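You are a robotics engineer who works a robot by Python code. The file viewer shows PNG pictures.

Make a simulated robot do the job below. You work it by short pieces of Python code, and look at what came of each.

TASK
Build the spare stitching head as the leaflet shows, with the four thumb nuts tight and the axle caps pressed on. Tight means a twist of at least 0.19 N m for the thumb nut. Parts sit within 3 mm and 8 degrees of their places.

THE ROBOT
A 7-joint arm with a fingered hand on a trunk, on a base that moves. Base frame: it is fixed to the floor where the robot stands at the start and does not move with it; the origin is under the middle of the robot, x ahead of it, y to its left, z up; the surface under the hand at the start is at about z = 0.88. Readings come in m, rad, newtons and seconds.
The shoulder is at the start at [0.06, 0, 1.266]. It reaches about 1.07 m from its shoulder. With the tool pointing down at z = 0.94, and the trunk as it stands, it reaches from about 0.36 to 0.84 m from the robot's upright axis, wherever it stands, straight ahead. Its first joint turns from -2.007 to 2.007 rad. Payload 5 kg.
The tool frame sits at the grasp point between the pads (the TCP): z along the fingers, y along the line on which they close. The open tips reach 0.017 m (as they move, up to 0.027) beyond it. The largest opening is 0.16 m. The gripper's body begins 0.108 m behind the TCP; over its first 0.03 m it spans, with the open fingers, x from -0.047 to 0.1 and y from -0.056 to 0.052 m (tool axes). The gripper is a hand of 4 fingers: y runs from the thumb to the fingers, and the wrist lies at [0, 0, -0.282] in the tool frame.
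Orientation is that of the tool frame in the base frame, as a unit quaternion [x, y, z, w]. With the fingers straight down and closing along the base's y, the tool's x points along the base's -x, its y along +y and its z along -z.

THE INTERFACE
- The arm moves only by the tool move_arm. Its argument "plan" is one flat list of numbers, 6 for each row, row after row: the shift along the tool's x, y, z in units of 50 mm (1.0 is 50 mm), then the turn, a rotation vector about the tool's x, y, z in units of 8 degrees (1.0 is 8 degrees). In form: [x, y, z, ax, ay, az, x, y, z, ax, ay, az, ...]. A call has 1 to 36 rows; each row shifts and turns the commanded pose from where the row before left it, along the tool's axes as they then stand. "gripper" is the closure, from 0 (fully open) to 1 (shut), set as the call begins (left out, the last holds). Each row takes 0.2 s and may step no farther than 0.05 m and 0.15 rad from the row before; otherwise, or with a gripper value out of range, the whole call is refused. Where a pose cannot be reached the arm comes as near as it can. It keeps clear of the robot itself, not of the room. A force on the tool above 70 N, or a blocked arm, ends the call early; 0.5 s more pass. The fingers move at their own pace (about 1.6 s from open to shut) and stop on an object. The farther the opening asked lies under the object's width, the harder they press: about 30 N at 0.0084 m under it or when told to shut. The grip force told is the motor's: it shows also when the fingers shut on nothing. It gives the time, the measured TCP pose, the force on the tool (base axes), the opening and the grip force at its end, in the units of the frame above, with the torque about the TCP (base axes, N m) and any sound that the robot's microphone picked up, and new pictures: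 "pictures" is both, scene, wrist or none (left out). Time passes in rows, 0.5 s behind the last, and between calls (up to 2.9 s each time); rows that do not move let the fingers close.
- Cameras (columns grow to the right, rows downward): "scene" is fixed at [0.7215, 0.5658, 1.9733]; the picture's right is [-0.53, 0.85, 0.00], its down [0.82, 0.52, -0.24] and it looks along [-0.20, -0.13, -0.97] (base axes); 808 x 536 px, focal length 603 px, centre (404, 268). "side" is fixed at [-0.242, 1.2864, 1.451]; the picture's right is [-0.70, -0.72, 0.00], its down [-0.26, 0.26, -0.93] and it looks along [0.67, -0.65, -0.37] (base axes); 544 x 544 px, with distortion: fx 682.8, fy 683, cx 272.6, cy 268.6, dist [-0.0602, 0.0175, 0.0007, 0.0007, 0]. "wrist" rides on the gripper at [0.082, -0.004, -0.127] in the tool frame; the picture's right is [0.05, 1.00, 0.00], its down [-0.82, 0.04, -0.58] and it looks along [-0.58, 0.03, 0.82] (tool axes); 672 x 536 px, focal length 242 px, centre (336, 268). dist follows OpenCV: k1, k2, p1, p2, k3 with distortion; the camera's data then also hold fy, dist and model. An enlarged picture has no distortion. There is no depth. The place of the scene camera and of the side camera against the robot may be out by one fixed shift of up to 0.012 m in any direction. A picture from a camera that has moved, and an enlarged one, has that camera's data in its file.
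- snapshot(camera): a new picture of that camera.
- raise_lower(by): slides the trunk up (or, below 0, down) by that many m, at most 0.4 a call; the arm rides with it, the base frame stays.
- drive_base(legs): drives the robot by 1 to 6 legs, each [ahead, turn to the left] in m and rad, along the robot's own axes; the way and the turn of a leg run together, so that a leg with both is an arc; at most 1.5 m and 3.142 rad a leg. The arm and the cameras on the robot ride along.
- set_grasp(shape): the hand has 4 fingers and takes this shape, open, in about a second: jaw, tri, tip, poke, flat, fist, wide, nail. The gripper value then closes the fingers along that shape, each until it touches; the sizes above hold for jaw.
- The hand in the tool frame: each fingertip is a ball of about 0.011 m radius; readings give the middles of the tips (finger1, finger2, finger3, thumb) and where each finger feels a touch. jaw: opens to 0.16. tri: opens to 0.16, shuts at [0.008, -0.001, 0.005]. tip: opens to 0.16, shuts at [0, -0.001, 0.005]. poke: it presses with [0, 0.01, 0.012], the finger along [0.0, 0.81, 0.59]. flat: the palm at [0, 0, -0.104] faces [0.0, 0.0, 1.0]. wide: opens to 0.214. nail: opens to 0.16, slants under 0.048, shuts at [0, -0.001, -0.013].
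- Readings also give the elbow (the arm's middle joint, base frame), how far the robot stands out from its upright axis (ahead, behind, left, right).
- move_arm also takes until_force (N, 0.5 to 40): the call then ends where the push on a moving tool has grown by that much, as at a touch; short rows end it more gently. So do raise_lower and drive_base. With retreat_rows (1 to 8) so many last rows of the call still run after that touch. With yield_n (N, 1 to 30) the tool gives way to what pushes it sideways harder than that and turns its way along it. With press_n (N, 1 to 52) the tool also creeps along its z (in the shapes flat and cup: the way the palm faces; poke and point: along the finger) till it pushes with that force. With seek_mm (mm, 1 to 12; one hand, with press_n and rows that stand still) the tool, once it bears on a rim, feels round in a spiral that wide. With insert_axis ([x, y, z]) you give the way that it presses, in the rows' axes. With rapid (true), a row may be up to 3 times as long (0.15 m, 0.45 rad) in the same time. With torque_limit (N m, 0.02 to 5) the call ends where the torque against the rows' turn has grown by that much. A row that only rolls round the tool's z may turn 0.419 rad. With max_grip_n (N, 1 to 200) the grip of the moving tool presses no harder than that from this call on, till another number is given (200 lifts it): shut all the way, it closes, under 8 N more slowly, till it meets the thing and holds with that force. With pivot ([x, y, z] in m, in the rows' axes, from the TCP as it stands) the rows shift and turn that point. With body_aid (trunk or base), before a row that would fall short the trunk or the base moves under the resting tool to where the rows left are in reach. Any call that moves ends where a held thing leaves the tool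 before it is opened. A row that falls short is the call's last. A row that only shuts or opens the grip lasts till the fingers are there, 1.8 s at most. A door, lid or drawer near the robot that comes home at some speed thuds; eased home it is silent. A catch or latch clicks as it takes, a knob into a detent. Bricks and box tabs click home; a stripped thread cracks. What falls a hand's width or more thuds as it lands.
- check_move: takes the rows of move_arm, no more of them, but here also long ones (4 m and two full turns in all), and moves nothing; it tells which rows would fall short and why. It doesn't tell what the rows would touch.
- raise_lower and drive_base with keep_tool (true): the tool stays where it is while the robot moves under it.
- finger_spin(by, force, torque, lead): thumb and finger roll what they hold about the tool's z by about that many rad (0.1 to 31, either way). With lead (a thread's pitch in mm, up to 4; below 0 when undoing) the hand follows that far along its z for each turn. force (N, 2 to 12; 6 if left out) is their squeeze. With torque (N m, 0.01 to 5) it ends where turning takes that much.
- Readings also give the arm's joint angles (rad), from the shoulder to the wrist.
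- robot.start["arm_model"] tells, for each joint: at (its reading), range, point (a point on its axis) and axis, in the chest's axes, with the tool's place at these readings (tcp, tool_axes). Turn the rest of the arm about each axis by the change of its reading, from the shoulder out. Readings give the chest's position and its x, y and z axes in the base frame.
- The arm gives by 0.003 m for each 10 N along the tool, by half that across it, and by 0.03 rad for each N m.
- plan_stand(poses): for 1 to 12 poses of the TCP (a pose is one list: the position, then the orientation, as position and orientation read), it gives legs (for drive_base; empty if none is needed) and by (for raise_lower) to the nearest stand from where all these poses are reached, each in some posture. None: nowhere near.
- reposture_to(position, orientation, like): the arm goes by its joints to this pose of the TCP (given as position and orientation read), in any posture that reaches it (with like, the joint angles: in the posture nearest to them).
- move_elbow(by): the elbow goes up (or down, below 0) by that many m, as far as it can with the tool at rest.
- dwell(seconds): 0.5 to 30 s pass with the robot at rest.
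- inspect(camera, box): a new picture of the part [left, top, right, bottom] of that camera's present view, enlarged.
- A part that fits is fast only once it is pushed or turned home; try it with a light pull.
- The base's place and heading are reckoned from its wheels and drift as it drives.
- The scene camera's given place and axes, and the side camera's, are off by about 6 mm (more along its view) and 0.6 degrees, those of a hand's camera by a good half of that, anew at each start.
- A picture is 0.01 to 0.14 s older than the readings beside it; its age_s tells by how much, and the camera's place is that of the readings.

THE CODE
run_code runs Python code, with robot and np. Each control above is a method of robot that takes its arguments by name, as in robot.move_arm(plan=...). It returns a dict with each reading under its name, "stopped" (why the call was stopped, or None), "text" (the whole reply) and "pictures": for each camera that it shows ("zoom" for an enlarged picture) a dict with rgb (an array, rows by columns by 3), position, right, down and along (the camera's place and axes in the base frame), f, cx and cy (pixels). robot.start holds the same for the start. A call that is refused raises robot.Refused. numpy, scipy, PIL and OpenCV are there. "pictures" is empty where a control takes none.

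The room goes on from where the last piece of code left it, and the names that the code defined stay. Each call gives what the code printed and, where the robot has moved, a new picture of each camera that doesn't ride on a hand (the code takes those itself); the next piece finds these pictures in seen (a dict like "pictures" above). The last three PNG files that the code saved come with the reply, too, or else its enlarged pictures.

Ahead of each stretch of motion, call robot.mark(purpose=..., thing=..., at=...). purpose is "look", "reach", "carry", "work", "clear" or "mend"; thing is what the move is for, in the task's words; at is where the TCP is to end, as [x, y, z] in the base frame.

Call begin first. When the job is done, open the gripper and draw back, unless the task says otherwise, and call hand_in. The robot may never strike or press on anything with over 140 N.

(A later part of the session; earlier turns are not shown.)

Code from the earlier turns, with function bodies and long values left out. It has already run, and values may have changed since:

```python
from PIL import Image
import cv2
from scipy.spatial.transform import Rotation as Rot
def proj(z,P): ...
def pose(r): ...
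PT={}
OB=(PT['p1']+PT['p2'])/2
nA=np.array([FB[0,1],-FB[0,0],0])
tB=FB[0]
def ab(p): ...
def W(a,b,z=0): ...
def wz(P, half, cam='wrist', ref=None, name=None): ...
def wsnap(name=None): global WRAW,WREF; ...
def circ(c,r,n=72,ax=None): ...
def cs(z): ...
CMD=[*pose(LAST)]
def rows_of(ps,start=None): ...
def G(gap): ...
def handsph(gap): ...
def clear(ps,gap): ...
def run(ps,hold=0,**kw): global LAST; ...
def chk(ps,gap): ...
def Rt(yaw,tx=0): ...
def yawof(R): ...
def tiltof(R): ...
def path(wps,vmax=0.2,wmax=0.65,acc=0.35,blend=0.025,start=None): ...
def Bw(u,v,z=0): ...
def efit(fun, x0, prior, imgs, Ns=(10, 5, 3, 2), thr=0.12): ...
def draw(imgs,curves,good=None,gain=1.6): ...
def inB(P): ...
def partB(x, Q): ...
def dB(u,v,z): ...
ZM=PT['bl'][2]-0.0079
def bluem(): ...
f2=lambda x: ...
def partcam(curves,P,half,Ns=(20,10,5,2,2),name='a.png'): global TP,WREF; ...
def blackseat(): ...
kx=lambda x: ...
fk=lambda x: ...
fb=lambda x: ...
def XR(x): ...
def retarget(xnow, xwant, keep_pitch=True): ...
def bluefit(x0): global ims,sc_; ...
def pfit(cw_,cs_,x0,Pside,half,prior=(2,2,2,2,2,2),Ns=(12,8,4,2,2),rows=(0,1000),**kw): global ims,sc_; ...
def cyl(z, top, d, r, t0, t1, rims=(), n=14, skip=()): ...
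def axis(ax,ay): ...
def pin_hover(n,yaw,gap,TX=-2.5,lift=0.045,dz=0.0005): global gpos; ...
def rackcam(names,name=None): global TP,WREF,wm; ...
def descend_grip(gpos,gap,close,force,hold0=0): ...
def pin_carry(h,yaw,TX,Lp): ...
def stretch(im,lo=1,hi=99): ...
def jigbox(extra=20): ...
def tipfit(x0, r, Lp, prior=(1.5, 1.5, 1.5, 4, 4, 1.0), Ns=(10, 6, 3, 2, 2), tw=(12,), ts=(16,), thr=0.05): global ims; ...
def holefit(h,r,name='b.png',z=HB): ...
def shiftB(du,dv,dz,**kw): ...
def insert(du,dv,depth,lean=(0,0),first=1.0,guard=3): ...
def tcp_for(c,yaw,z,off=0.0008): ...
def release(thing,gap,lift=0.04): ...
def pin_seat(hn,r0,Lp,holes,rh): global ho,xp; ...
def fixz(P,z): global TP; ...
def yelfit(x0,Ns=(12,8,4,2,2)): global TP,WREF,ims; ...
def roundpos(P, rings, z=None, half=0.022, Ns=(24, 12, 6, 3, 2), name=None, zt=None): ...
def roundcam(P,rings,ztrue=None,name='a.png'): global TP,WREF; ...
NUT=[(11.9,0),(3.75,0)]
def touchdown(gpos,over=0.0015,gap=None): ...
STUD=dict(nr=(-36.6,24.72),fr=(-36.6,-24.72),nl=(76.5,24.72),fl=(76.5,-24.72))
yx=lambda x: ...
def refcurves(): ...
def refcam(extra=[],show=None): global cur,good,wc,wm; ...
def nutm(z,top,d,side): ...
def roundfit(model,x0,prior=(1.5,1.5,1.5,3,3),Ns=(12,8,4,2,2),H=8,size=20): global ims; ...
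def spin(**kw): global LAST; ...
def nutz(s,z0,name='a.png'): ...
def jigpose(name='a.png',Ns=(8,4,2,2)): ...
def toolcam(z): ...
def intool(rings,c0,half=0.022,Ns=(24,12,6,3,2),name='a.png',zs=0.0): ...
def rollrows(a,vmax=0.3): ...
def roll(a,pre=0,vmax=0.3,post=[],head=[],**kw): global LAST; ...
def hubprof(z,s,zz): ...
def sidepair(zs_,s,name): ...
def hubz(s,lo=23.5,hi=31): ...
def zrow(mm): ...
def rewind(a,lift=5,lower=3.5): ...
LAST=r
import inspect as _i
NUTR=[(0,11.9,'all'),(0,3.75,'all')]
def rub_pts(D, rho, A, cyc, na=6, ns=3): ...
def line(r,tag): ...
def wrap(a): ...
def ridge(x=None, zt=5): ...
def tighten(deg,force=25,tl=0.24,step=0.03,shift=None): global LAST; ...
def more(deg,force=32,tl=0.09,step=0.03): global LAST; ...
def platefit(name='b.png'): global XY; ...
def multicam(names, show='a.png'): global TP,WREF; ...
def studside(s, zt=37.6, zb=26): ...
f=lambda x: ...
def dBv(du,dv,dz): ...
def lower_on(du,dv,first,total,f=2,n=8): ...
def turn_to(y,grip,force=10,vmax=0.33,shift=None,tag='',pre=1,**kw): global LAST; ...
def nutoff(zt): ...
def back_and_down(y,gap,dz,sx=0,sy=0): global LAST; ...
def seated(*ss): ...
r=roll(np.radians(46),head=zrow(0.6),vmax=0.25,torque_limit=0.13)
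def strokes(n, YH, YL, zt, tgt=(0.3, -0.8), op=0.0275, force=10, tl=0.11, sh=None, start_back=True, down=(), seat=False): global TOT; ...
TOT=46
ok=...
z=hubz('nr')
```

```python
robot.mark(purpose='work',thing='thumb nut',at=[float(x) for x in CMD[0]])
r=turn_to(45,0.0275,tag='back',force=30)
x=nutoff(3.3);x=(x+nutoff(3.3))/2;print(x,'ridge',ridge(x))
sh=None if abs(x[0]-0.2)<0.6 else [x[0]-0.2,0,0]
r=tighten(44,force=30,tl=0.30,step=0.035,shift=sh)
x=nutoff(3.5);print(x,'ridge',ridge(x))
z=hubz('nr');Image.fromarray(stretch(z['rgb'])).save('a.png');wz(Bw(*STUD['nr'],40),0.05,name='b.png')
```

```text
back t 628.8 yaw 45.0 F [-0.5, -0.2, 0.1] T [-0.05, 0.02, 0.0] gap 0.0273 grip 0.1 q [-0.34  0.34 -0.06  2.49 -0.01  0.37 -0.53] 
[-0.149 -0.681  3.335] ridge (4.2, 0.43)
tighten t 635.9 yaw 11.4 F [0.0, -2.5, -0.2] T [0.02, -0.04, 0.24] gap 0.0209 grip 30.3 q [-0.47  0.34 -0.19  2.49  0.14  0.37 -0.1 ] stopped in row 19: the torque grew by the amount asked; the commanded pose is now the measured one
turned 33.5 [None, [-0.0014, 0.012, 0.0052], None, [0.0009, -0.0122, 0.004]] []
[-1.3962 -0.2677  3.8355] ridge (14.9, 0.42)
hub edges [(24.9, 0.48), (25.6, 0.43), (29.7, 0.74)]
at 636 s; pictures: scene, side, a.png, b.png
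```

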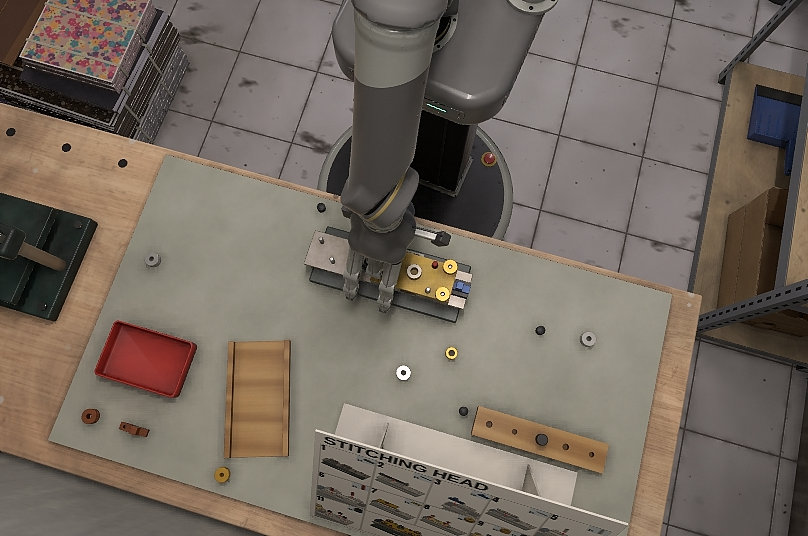

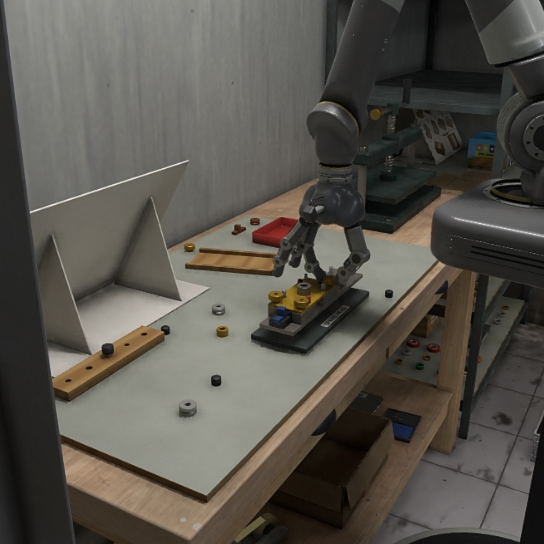

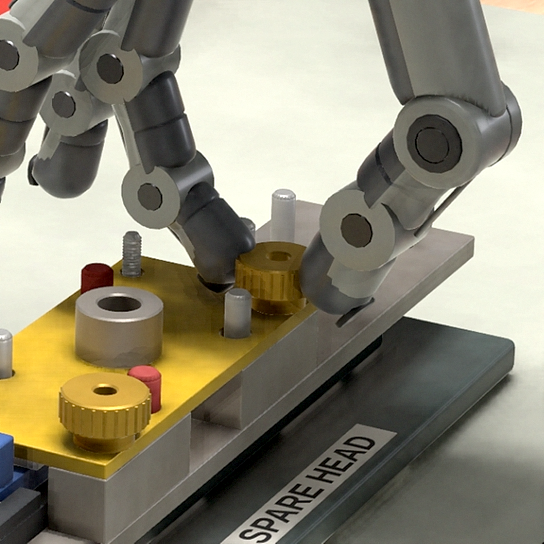

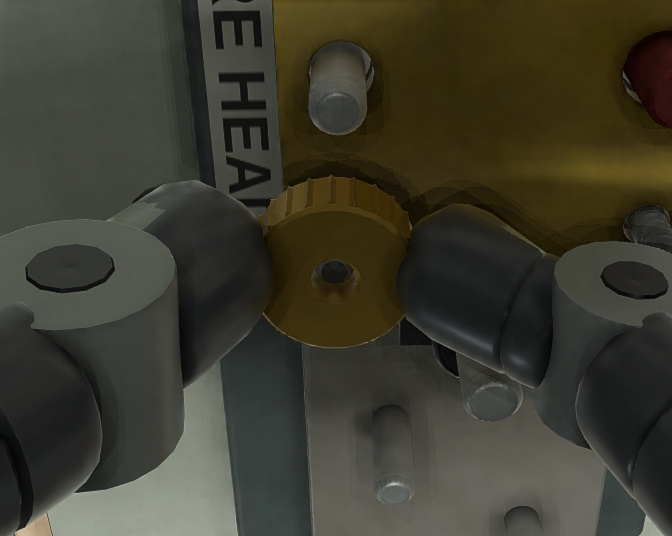

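```python
z=cs(wz(PT['N1'],0.17,'scene'));im=z['rgb'].copy()
def drawhand(im,z,p,yaw,gap):
    R=Rt(yaw,0)
    for c,rr in [((0,gap/2+11,6),11),((0,-gap/2-13,4),12),((30,95,4.5),11),((-30,95,4.5),11),((30,125,-15),11),((-30,125,-15),11)]:
        q=p+R@np.array(c)/1000;q[2]=ZM+0.012
        for uv in proj(z,circ(q,rr/1000,24)): cv2.circle(im,(int(uv[0]),int(uv[1])),1,(0,255,0),-1)
drawhand(im,z,PT['N1'],105,38)
for b in np.arange(-0.1,0.3,0.01):
    uv=proj(z,W(1.101,b,ZM));cv2.circle(im,(int(uv[0]),int(uv[1])),2,(255,0,0),-1)
Image.fromarray(im).save('a.png')
wz(PT['N1'],0.12,'side',name='b.png')
x=nutoff(3.5);tp=Bw(*STUD['nr'],40.3)-CMD[1]@x/1000;print((tp-pose(LAST)[0])*1000)
CMD[0]=tp.copy()
for yp in (105,95):
    hov=tcp_for(PT['N1'],yp,ZM+0.02+0.025)
    ps=path([(tp+[0,0,0.05],yawof(CMD[1])),(np.r_[hov[:2]-0.12*nA[:2],OB[2]+0.07],yp),(hov+[0,0,0.03],yp),(hov,yp)],vmax=0.2,wmax=0.7)
    print(clear(ps,0.038),robot.check_move(plan=rows_of(ps+[(hov-[0,0,0.027],ps[-1][1])]))['text'])
```

```text
[-0.1948  0.5078 -0.2549]
0.02780494518623441 every row is in reach
fingertips at the last pose, as now bent (base frame): [[0.914, 0.433, 0.906], [0.962, 0.366, 0.904], [0.972, 0.447, 0.906], [0.972, 0.327, 0.906]]
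0.026220323561257506 every row is in reach
fingertips at the last pose, as now bent (base frame): [[0.93, 0.441, 0.906], [0.966, 0.367, 0.904], [0.99, 0.445, 0.906], [0.969, 0.327, 0.906]]
at 636 s; pictures: scene, side, a.png, b.png
```

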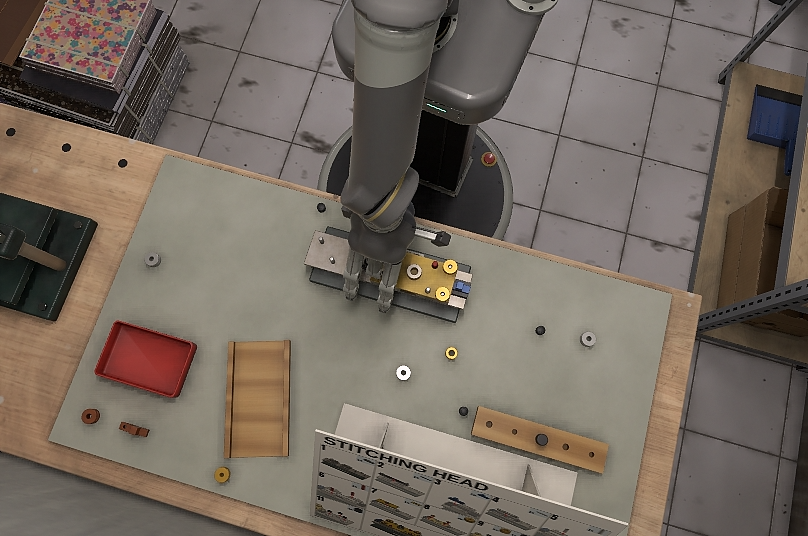

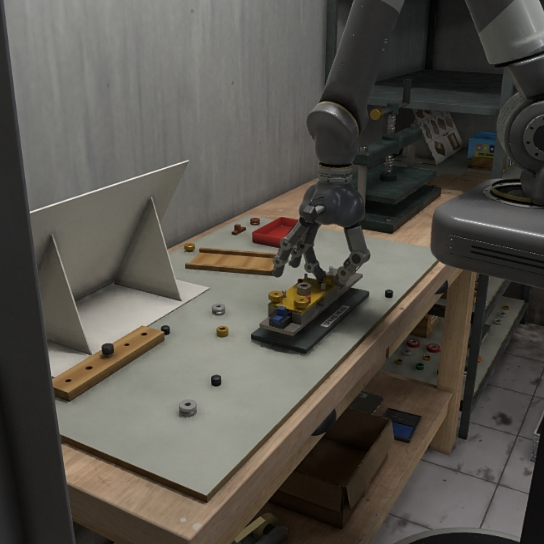

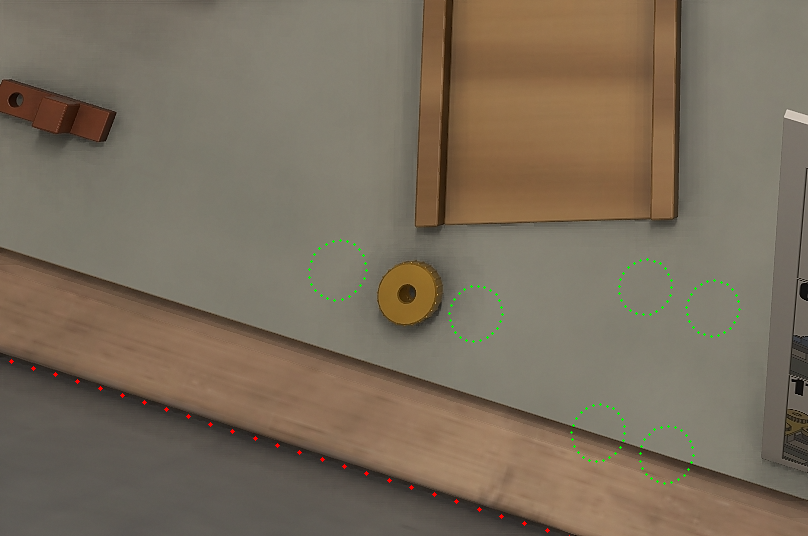

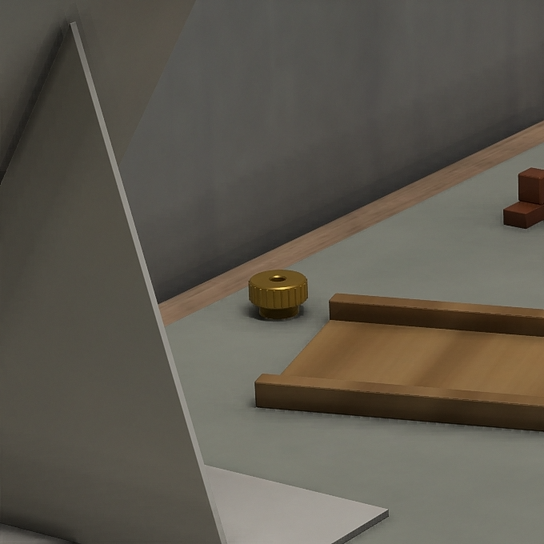

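```python
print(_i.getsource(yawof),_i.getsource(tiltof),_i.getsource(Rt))
def RP(y,t,p): return Rt(y,t)@Rot.from_euler('y',p,degrees=True).as_matrix()
def ytp(R):
    y=np.degrees(np.arctan2(R[1,1],R[0,1]));t=-np.degrees(np.arcsin(R[2,1]));M=Rt(y,t).T@R
    return y,t,np.degrees(np.arctan2(M[0,2],M[2,2]))
print(ytp(RP(105,3,-7)),RP(105,0,-7)[:,2]@nA)
def path2(wps,vmax=0.2,wmax=0.65,acc=0.35,blend=0.025,start=None):
    p,R=start or CMD
    X=[np.r_[p,np.radians(ytp(R))]]
    for wp in wps:
        o=np.radians((list(wp[1:])+[0,0])[:3]);o[0]=X[-1][3]+(o[0]-X[-1][3]+np.pi)%(2*np.pi)-np.pi;X.append(np.r_[wp[0],o])
    X=np.array(X);w=np.array([1,1,1]+[vmax/wmax]*3);L=np.linalg.norm(np.diff(X,axis=0)*w,axis=1)
    pts=[X[0]]
    for i in range(1,len(X)-1):
        ka,kb=(1,2) if L[i]>L[i-1] else (2,1)
        a=X[i]+(X[i-1]-X[i])*min(0.5,ka*blend/max(L[i-1],1e-9));b=X[i]+(X[i+1]-X[i])*min(0.5,kb*blend/max(L[i],1e-9))
        pts+=[(1-t)**2*a+2*t*(1-t)*X[i]+t*t*b for t in np.linspace(0,1,15)]
    pts=np.array(pts+[X[-1]]);s=np.r_[0,np.cumsum(np.linalg.norm(np.diff(pts,axis=0)*w,axis=1))];S=max(s[-1],1e-9)
    v=min(vmax,np.sqrt(S*acc));Tt=S/v+v/acc;n=max(1,int(np.ceil(Tt/0.2)));ta=v/acc
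    t=np.linspace(0,Tt,n+1)[1:]
    ss=np.where(t<ta,0.5*acc*t*t,np.where(t>Tt-ta,S-0.5*acc*(Tt-t)**2,0.5*acc*ta*ta+v*(t-ta)))
    Y=np.array([np.interp(ss,s,pts[:,k]) for k in range(6)]).T
    return [(y[:3],RP(*np.degrees(y[3:]))) for y in Y]
def wall(ps,gap):
    S=handsph(gap);return min(1.101-((p+S[:,:3]@R.T)@nA+S[:,3]).max() for p,R in ps)
yp=104;PI=-7
g1=np.r_[(PT['N1']-RP(yp,0,PI)@np.array([0,-0.0008,0.005]))[:2],ZM+0.0205]
hov=g1+[0,0,0.025]-0.004*nA
ps=path2([(tp+[0,0,0.05],yawof(CMD[1])),(np.r_[hov[:2]-0.2*nA[:2]-0.005*tB[:2],OB[2]+0.075],yp-15,0,PI*0.6),(np.r_[hov[:2]-0.03*nA[:2],hov[2]+0.035],yp,0,PI),(hov,yp,0,PI)],vmax=0.2,wmax=0.7)
chk(ps+[(g1,ps[-1][1])],0.038);print('wall',wall(ps+[(g1,ps[-1][1])],0.038))
for q,Rq in ps: print(np.round(ab(q),3),np.round(ytp(Rq)),round(clear([(q,Rq)],0.03),3))
```

```text
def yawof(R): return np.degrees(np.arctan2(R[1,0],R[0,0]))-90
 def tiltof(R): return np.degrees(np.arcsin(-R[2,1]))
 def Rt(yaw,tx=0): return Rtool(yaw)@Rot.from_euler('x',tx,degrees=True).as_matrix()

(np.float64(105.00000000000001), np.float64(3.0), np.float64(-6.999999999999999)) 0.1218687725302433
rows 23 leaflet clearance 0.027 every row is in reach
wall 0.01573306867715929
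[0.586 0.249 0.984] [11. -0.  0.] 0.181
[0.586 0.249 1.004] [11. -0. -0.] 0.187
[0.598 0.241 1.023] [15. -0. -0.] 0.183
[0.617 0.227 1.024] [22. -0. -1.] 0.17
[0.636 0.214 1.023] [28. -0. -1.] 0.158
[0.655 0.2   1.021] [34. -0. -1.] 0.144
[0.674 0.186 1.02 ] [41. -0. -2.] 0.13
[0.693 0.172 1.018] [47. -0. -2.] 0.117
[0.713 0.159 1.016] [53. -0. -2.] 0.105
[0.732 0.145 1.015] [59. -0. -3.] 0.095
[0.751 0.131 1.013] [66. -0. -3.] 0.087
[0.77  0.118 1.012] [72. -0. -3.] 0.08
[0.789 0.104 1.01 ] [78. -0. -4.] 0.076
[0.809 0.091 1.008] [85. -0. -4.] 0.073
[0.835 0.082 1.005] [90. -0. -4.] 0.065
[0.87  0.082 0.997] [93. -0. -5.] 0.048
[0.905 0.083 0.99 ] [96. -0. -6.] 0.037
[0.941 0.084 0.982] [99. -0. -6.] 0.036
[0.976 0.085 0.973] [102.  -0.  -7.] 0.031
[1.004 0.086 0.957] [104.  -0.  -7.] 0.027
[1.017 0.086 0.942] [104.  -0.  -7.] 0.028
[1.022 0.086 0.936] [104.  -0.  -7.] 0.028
at 636 s; pictures: scene, side
```

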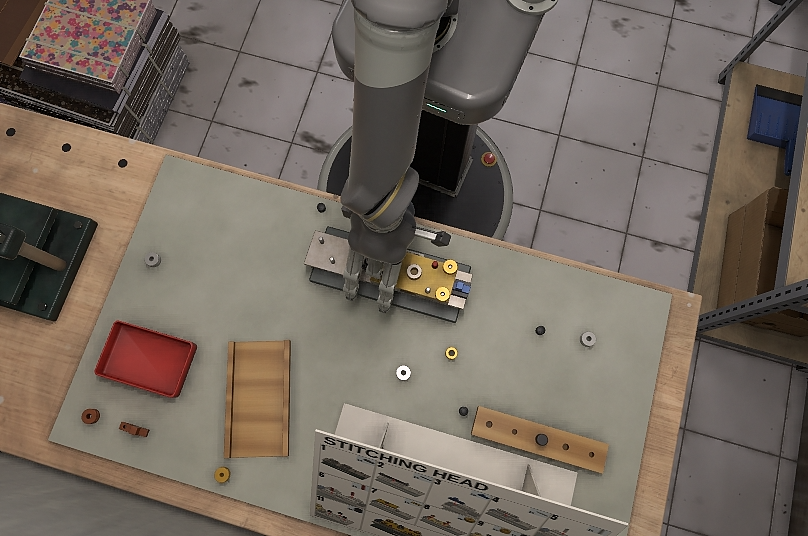

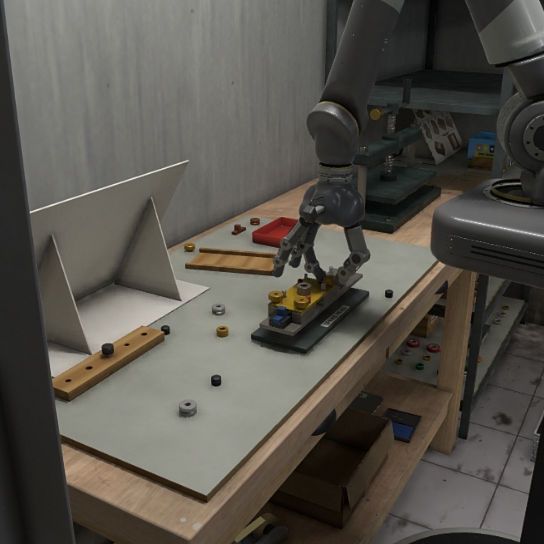

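```python
robot.mark(purpose='reach',thing='thumb nut',at=[float(x) for x in g1])
r=run([(CMD[0].copy(),CMD[1].copy())]+ps,gripper=G(0.030))
roundcam(PT['N1'],NUT);Image.fromarray(WRAW['rgb']).save('w.png');print(ytp(TP[1]),np.round(ab(TP[0]),4))
wz(TP[0]+[0,0,0.05],0.15,'side',name='b.png')
```

```text
t 641.5 pos [0.9617 0.3463 0.9363] yaw -256.57 tilt [116.  40.] F [0.8, 0.5, -0.7] T [-0.01, -0.05, 0.0] gap 0.0316 grip 0.2 | read-cmd mm [-2.  -4.  -0.1] 
  tips [-0.0001, 0.0243, 0.0055] [0.0006, -0.027, 0.0048] q [0.079, 1.173, 0.103, 0.934, -0.374, 1.073, -1.957] chest z 1.27 ["joints allow a turn about the tool's z of: [5.585, -1.222]"]
round: scale 1.91% inl 0.55 tcp [0.9615 0.3433 0.9362] true-cmd [-2.2 -7.  -0.1] part in tool [-4.72  5.33 30.32]
(np.float64(103.54950496382256), np.float64(-0.5284724419050734), np.float64(-7.013506420905719)) [1.0178 0.0796 0.9362]
at 642 s; pictures: scene, side, a.png, w.png, b.png
```

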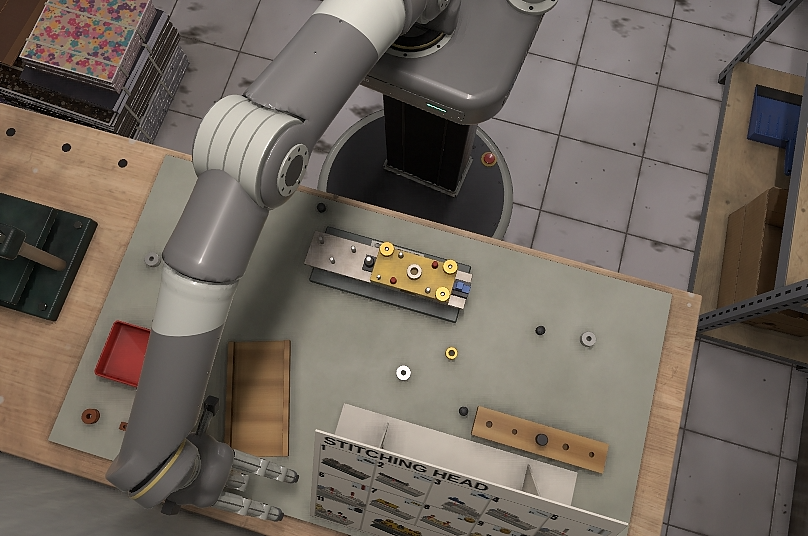

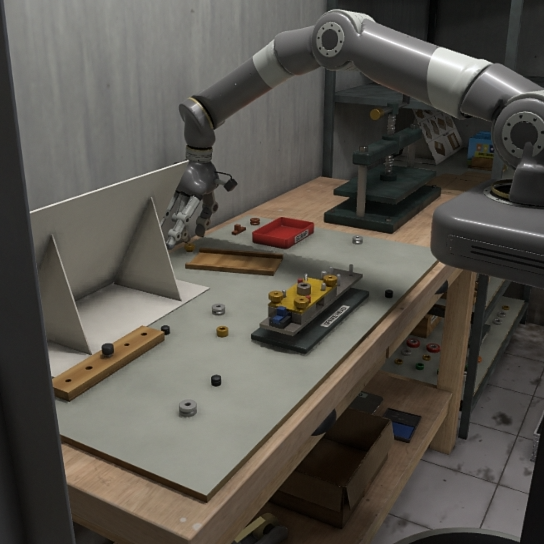

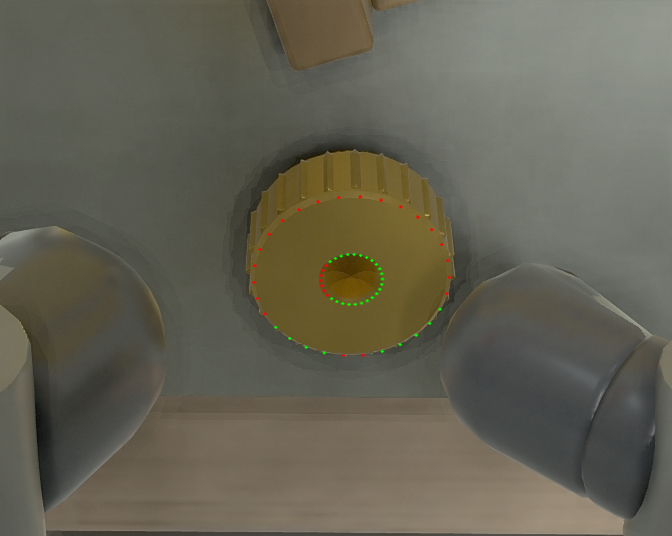

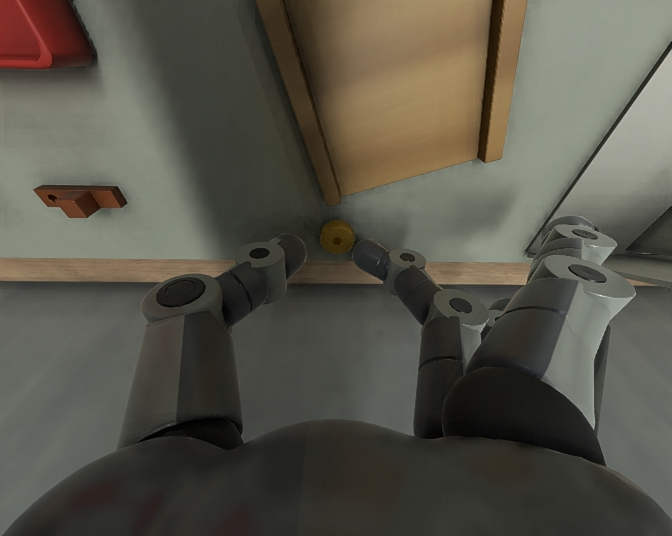

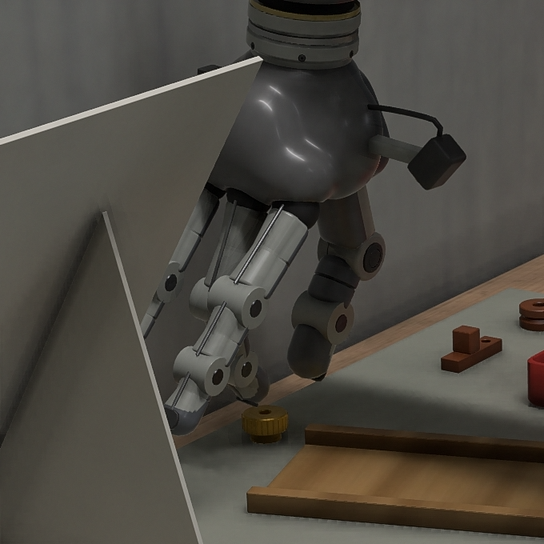

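```python
def touchdown2(gpos,over=0.001,gap=None,mid_h=0.017):
    o=ytp(CMD[1]);CMD[0]=TP[0].copy()
    mid=np.r_[gpos[:2],gpos[2]+min(mid_h,0.7*(CMD[0][2]-gpos[2]))];kw={} if gap is None else dict(gripper=G(gap))
    ps=path2([(mid,*o),(gpos+[0,0,0.002],*o)],vmax=0.025,blend=0.003);ps+=[(gpos+[0,0,0.002-k*(0.002+over)/3],ps[-1][1]) for k in(1,2,3)]
    return run(ps,until_force=2,**kw)
def nuttool(c0,Ns=(14,8,4,2),zs=1.5,name=None,rings=NUTR):
    # centre of a level round part's top in the tool frame, whatever the hand's lean
    wsnap();p,R=pose(LAST);z=toolcam(wz(p+R@(np.array(c0)/1000),0.022));d=R.T@np.array([0,0,-1.])
    f=lambda x:[(0,c) for c in cyl(z,(np.array(c0)+x)/1000,d,0,0,0,rings)]
    res=[efit(f,[dx,dy,0],[3,3,zs],{0:z},Ns=Ns,thr=0.06) for dx,dy in[(0,0),(1.5,0),(-1.5,0),(0,1.5),(0,-1.5)]]
    x,sd,g=max(res,key=lambda t:t[2].mean())
    if name: Image.fromarray(draw({0:z},f(x),g)[0]).save(name)
    return np.array(c0)+x
r=touchdown2(g1,gap=0.038)
x=nuttool([0,-0.8,4.2],name='a.png');print('before grip',x,'at ball height x',x[0]-(5-x[2])*np.tan(np.radians(7))*-1)
wsnap('w.png')
```

```text
t 643.5 pos [0.9698 0.3546 0.9119] yaw -256.69 tilt [118.  40.] F [-0.2, -0.6, 0.4] T [0.03, -0.03, -0.02] gap 0.0388 grip 0.1 | read-cmd mm [2.2 3.3 1.5] 
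  tips [-0.0006, 0.0288, 0.0058] [-0.0004, -0.0305, 0.0044] q [0.065, 1.241, 0.103, 0.866, -0.375, 1.072, -1.946] chest z 1.27 ['touch: [-, -, -, [0.0083, -0.0354, 0.0183]]', "joints allow a turn about the tool's z of: [5.585, -1.222]"]
before grip [ 1.0434 -1.3314  3.7169] at ball height x 1.20090525478483
at 644 s; pictures: scene, side, a.png, w.png
```

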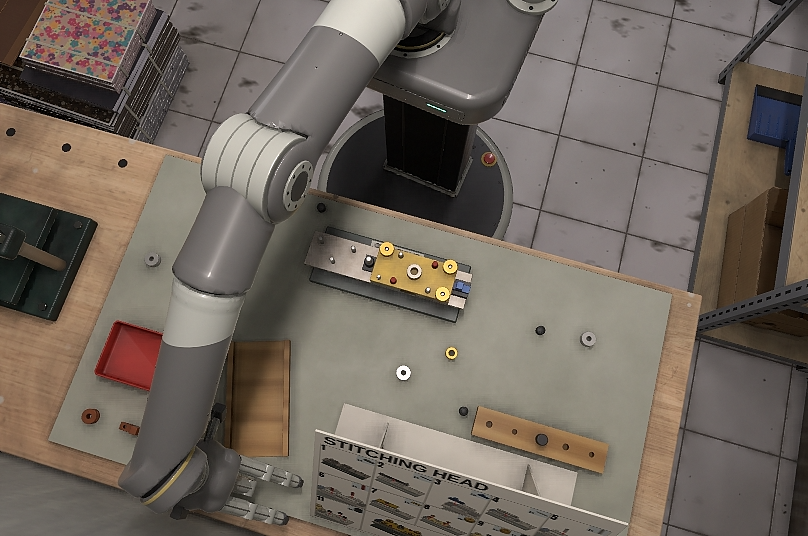

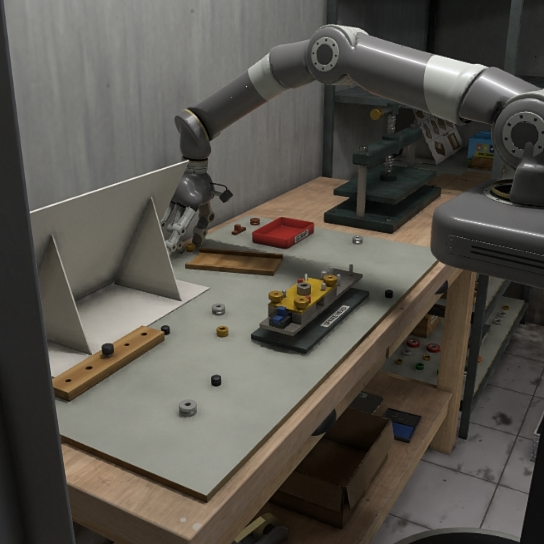

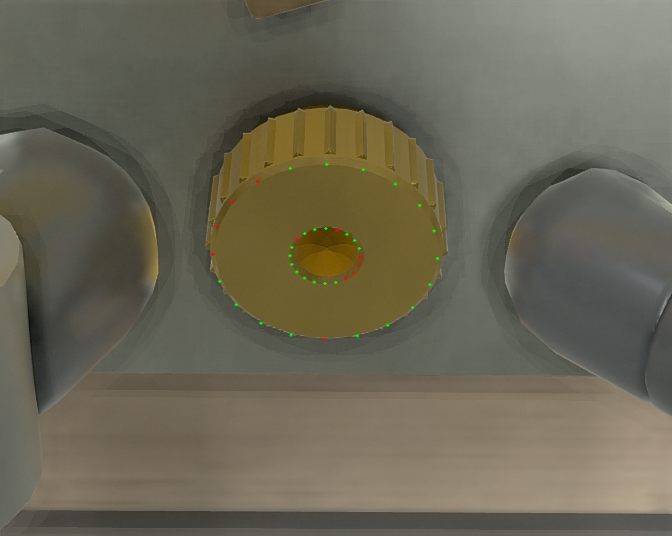

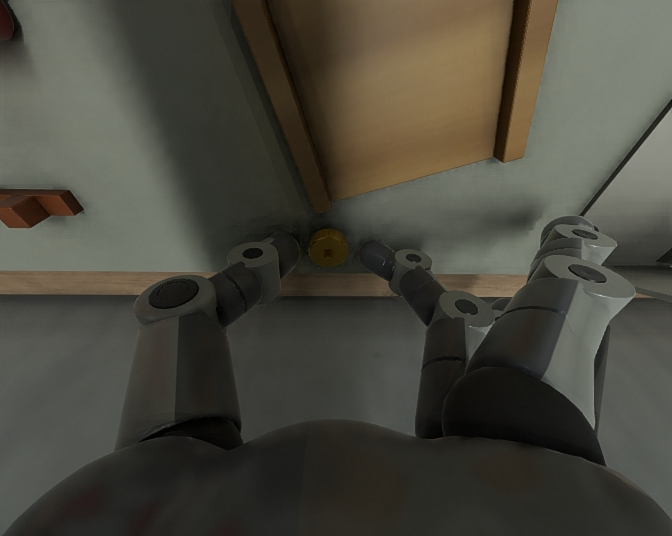

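```python
p1=CMD[0]-0.0009*nA
r=run([(p1,CMD[1].copy())],hold=1,gripper=G(0.016),max_grip_n=10)
xt=nuttool([0.3,-1,3.7],name='a.png');print(xt,r['fingertips'])
yaw_fr=38
c=Bw(*STUD['fr'],59);hov=c-RP(yaw_fr,0,PI)@xt/1000
p0=CMD[0].copy()
ps=path2([(p0+[0,0,0.045]-0.006*nA,yp,0,PI),(np.r_[p0[:2]-0.2*nA[:2]-0.003*tB[:2],OB[2]+0.08],yp-15,0,PI),(np.r_[hov[:2],OB[2]+0.09],yaw_fr,0,PI),(hov,yaw_fr,0,PI)],vmax=0.18,wmax=0.7,blend=0.02)
chk(ps+[(hov-[0,0,0.02],ps[-1][1])],0.025);print(wall(ps,0.025))
wsnap('w.png')
```

```text
t 645.0 pos [0.9678 0.3532 0.9121] yaw -256.69 tilt [118.  40.] F [0.3, 0.2, 1.6] T [0.0, 0.06, 0.03] gap 0.0260 grip 10.2 | read-cmd mm [1.1 2.1 1.7] 
  tips [-0.0006, 0.0197, 0.0054] [0.0001, -0.023, 0.0041] q [0.066, 1.237, 0.103, 0.873, -0.374, 1.068, -1.946] chest z 1.27 ['touch: [-, [0.0001, 0.0112, 0.004], -, [0.0001, -0.013, 0.0038]]', "joints allow a turn about the tool's z of: [5.585, -1.222]"]
[-0.0208 -0.9153  4.0559] [[0.0301, 0.099, 0.0024], [-0.0006, 0.0197, 0.0054], [-0.0299, 0.1016, 0.001], [0.0001, -0.023, 0.0041]]
rows 21 leaflet clearance 0.027 every row is in reach
0.017511745359930053
at 645 s; pictures: scene, side, a.png, w.png
```

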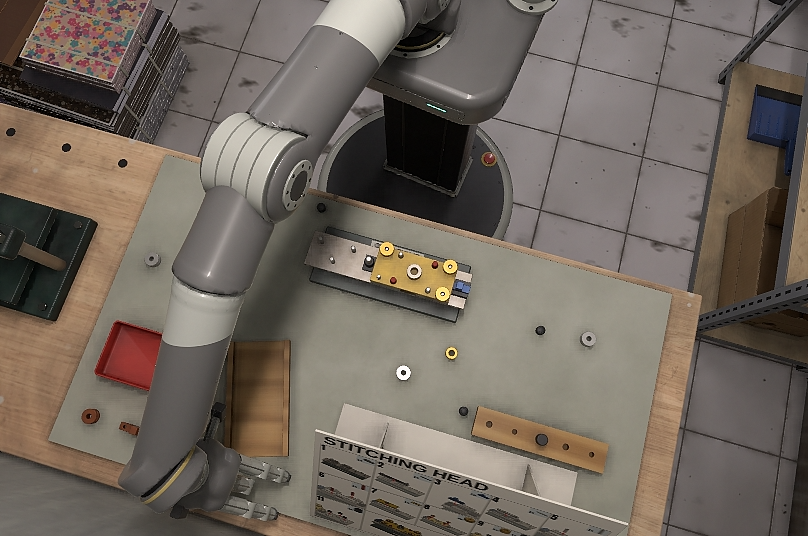

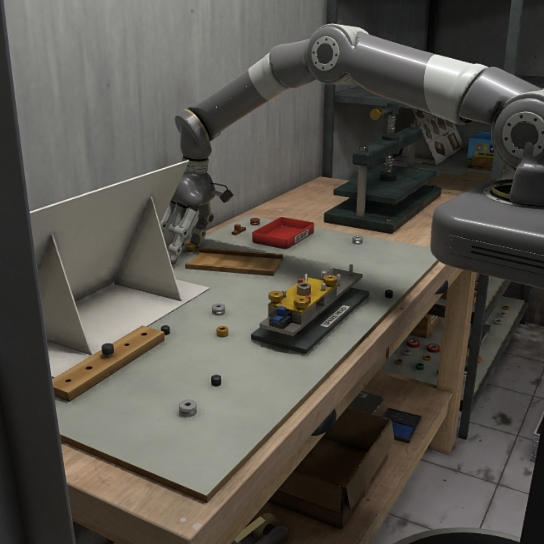

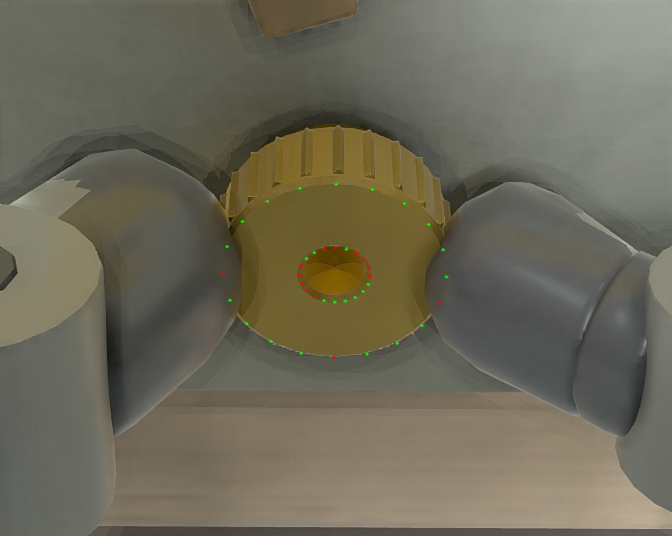

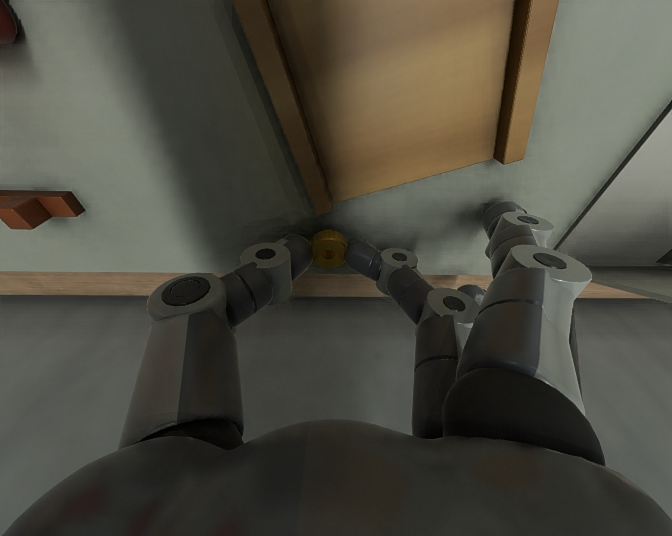

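```python
yaw_fr=29
c=Bw(*STUD['fr'],59);hov=c-RP(yaw_fr,0,PI)@xt/1000
ps=path2([(p0+[0,0,0.045]-0.006*nA,yp,0,PI),(np.r_[p0[:2]-0.2*nA[:2]-0.003*tB[:2],OB[2]+0.08],yp-17,0,PI),(np.r_[hov[:2],OB[2]+0.09],yaw_fr,0,PI),(hov,yaw_fr,0,PI)],vmax=0.18,wmax=0.7,blend=0.02)
chk(ps+[(hov-[0,0,0.02],ps[-1][1])],0.025)
robot.mark(purpose='carry',thing='thumb nut',at=[float(x) for x in hov-[0,0,0.014]])
r=run(ps)
refcam(extra=seated('nl','fl'),show='c.png')
xt2=nuttool(xt,Ns=(8,4,2),zs=0.5,name='b.png');print('nut in tool',xt2)
x0=np.r_[inB(TP[0]+TP[1]@xt2/1000),0,0];print(x0)
xn=roundfit(nutm,x0,prior=(1,1,1,2.5,2.5),Ns=(8,5,3,2,2));studside('fr',35,27)
```

```text
rows 22 leaflet clearance 0.027 every row is in reach
t 649.8 pos [0.5512 0.4131 0.9952] yaw 28.59 tilt [ 57. -96.] F [1.0, -0.3, -0.4] T [-0.01, 0.03, 0.03] gap 0.0259 grip 10.1 | read-cmd mm [ 2.7  6.7 -0.4] 
  tips [-0.0006, 0.0197, 0.0054] [0.0001, -0.023, 0.0041] q [-0.639, 0.382, -0.297, 2.337, -0.133, 0.504, -0.124] chest z 1.2701 ['touch: [-, [-0.0002, 0.0109, 0.0037], -, [-0.0001, -0.0124, 0.0044]]', "joints allow a turn about the tool's z of: [4.887, -3.665]"]
cam [-0.4  -1.61  1.7   1.98  1.03 -1.73] sd [0.27 0.15 0.08 0.85 1.18 1.39] inl 285/794
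true tcp B [-30.43 -29.53  61.64] yaw 28.59 tx -0.07 pitch -6.50 true-read [-0.2 -0.4 -1. ] true-cmd [ 2.5  6.3 -1.4]
nut in tool [ 0.2533 -0.8245  4.1987]
[-30.8409 -28.7875  57.4433   0.       0.    ]
ROUND top [-29.59 -28.45  59.33  -1.7    1.11] [0.15 0.07 0.18 0.86 0.93] inl 0.56
stud fr [0.01 2.93] inl 0.96
at 650 s; pictures: scene, side, c.png, b.png, a.png
```

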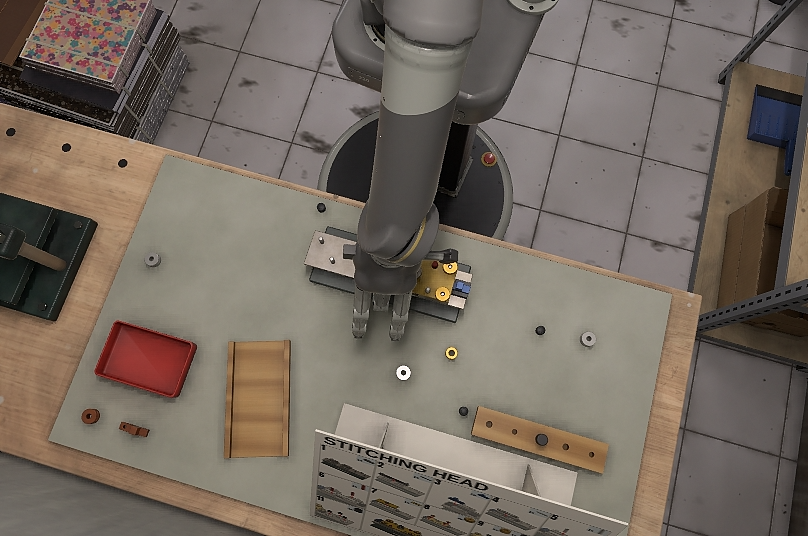

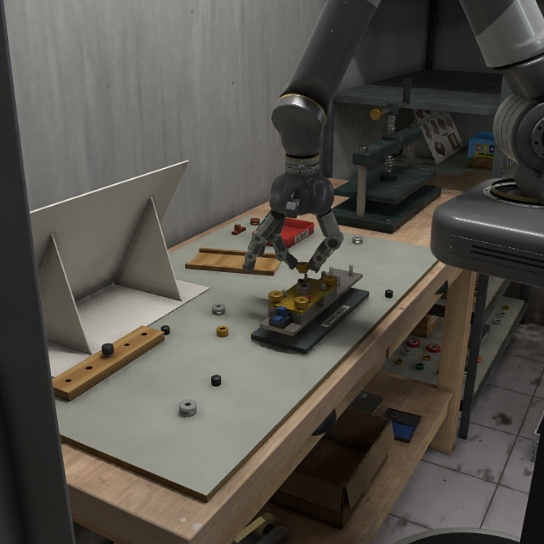

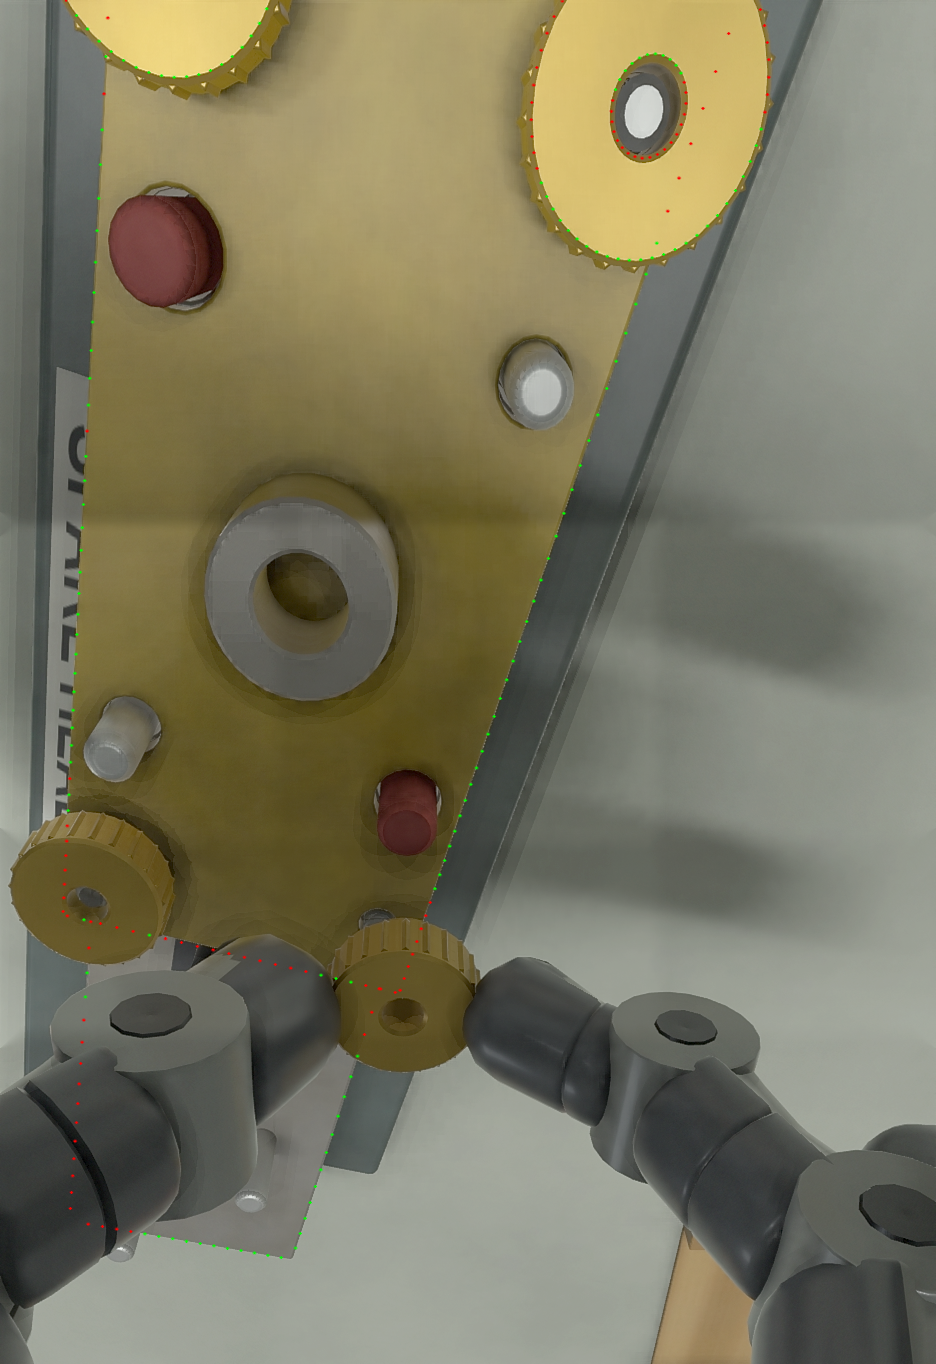

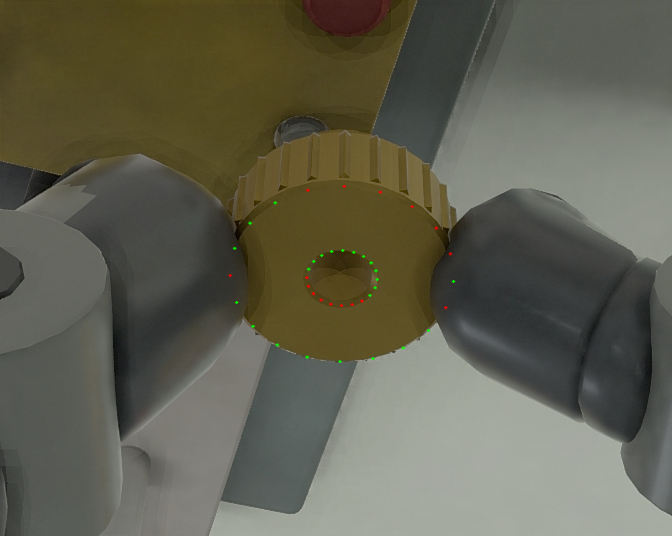

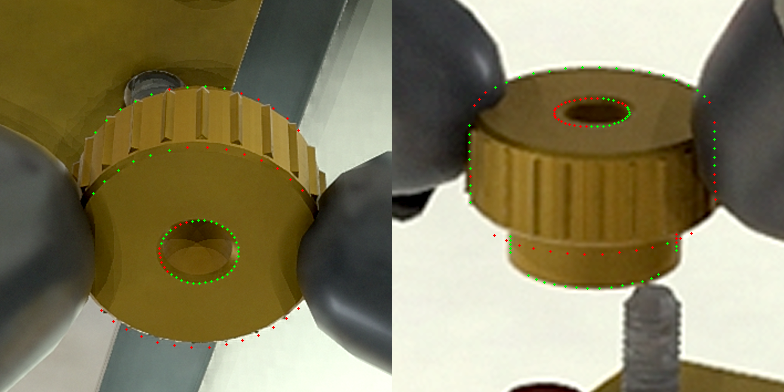

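```python
robot.mark(purpose='carry',thing='thumb nut',at=[float(x) for x in CMD[0]+dBv(-6.3,3.7,-13)])
r=run(path2([(CMD[0]+dBv(-6.3,3.7,-2.0),*ytp(CMD[1]))],vmax=0.025),until_force=2)
refcam(extra=seated('nl','fl','nr'))
x0=np.r_[inB(TP[0]+TP[1]@xt2/1000),0,0];print(x0)
xn=roundfit(nutm,x0,prior=(1,1,1,2.5,2.5),Ns=(8,5,3,2,2))
```

```text
t 650.6 pos [0.5483 0.4057 0.9945] yaw 28.61 tilt [ 50. -95.] F [1.2, 0.4, 0.0] T [0.02, -0.03, -0.01] gap 0.0259 grip 10.1 | read-cmd mm [1.7 6.4 0.9] 
  tips [-0.0006, 0.0197, 0.0054] [0.0001, -0.023, 0.0041] q [-0.623, 0.38, -0.295, 2.351, -0.127, 0.489, -0.136] chest z 1.2701 ['touch: [-, [0.0001, 0.0113, 0.0028], -, [-0.0001, -0.0127, 0.0037]]', "joints allow a turn about the tool's z of: [4.887, -3.665]"]
cam [ 0.2  -1.8   1.36  2.01  1.11  1.67] sd [0.27 0.14 0.09 0.86 1.33 1.19] inl 337/974
true tcp B [-37.24 -26.29  59.22] yaw 28.64 tx 0.07 pitch -6.42 true-read [ 1.3 -0.4 -2.7] true-cmd [ 3.1  5.9 -1.8]
[-37.6449 -25.5355  55.0236   0.       0.    ]
ROUND top [-36.42 -25.18  56.89  -2.2    1.27] [0.14 0.07 0.18 0.86 0.94] inl 0.59
at 651 s; pictures: scene, side, a.png
```

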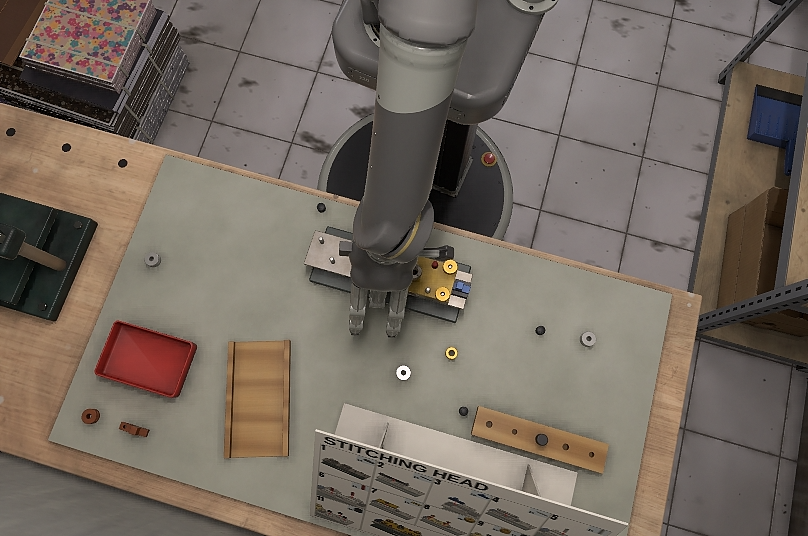

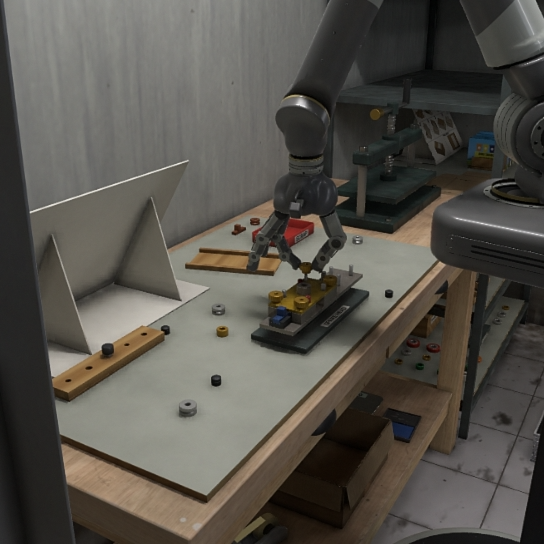

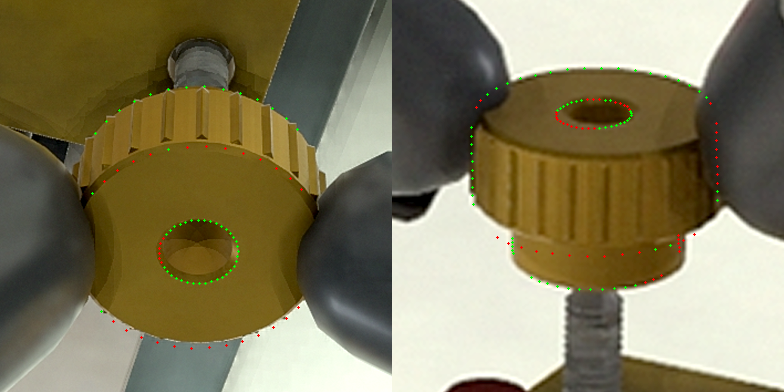

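```python
robot.mark(purpose='carry',thing='thumb nut',at=[float(x) for x in CMD[0]+dBv(0.2,0,-11.5)])
p0=CMD[0].copy();z0=pose(LAST)[0][2]
r=run([(p0+dBv(0.2,0,-d),CMD[1].copy()) for d in np.linspace(0,12.6,8)[1:]],until_force=2);print('down',(z0-pose(r)[0][2])*1000)
xt3=nuttool(xt2,Ns=(8,4,2),zs=0.7);print('nut in tool',xt3)
nutz('fr',45.5,name='b.png')
z=hubz('fr');Image.fromarray(stretch(z['rgb'])).save('a.png');wsnap('w.png')
```

```text
t 652.8 pos [0.5475 0.4075 0.9824] yaw 28.61 tilt [ 50. -95.] F [-0.6, 1.0, -1.3] T [0.05, 0.04, -0.02] gap 0.0256 grip 10.1 | read-cmd mm [1.  8.  1.4] 
  tips [-0.0001, 0.0197, 0.0038] [0.0001, -0.023, 0.0041] q [-0.614, 0.41, -0.284, 2.351, -0.11, 0.454, -0.129] chest z 1.27 ['touch: [-, [0.0006, 0.011, 0.0046], -, [-0.0001, -0.0136, 0.0036]]', "joints allow a turn about the tool's z of: [4.887, -3.665]", "stopped in row 7: the force on the tool changed by as much as was asked; the commanded pose now lies on the row's line, as far along as the tool got"]
STOPPED: stopped in row 7: the force on the tool changed by as much as was asked; the commanded pose now lies on the row's line, as far along as the tool got
down 12.1
nut in tool [ 0.5413 -0.9542  4.2274]
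nut fr top z 45.42 side 0.01 inl 0.68
hub edges [(23.7, 0.56), (27.7, 0.48), (29.1, 0.82), (31.2, 0.32), (33.9, 0.37)]
at 653 s; pictures: scene, side, b.png, a.png, w.png
```

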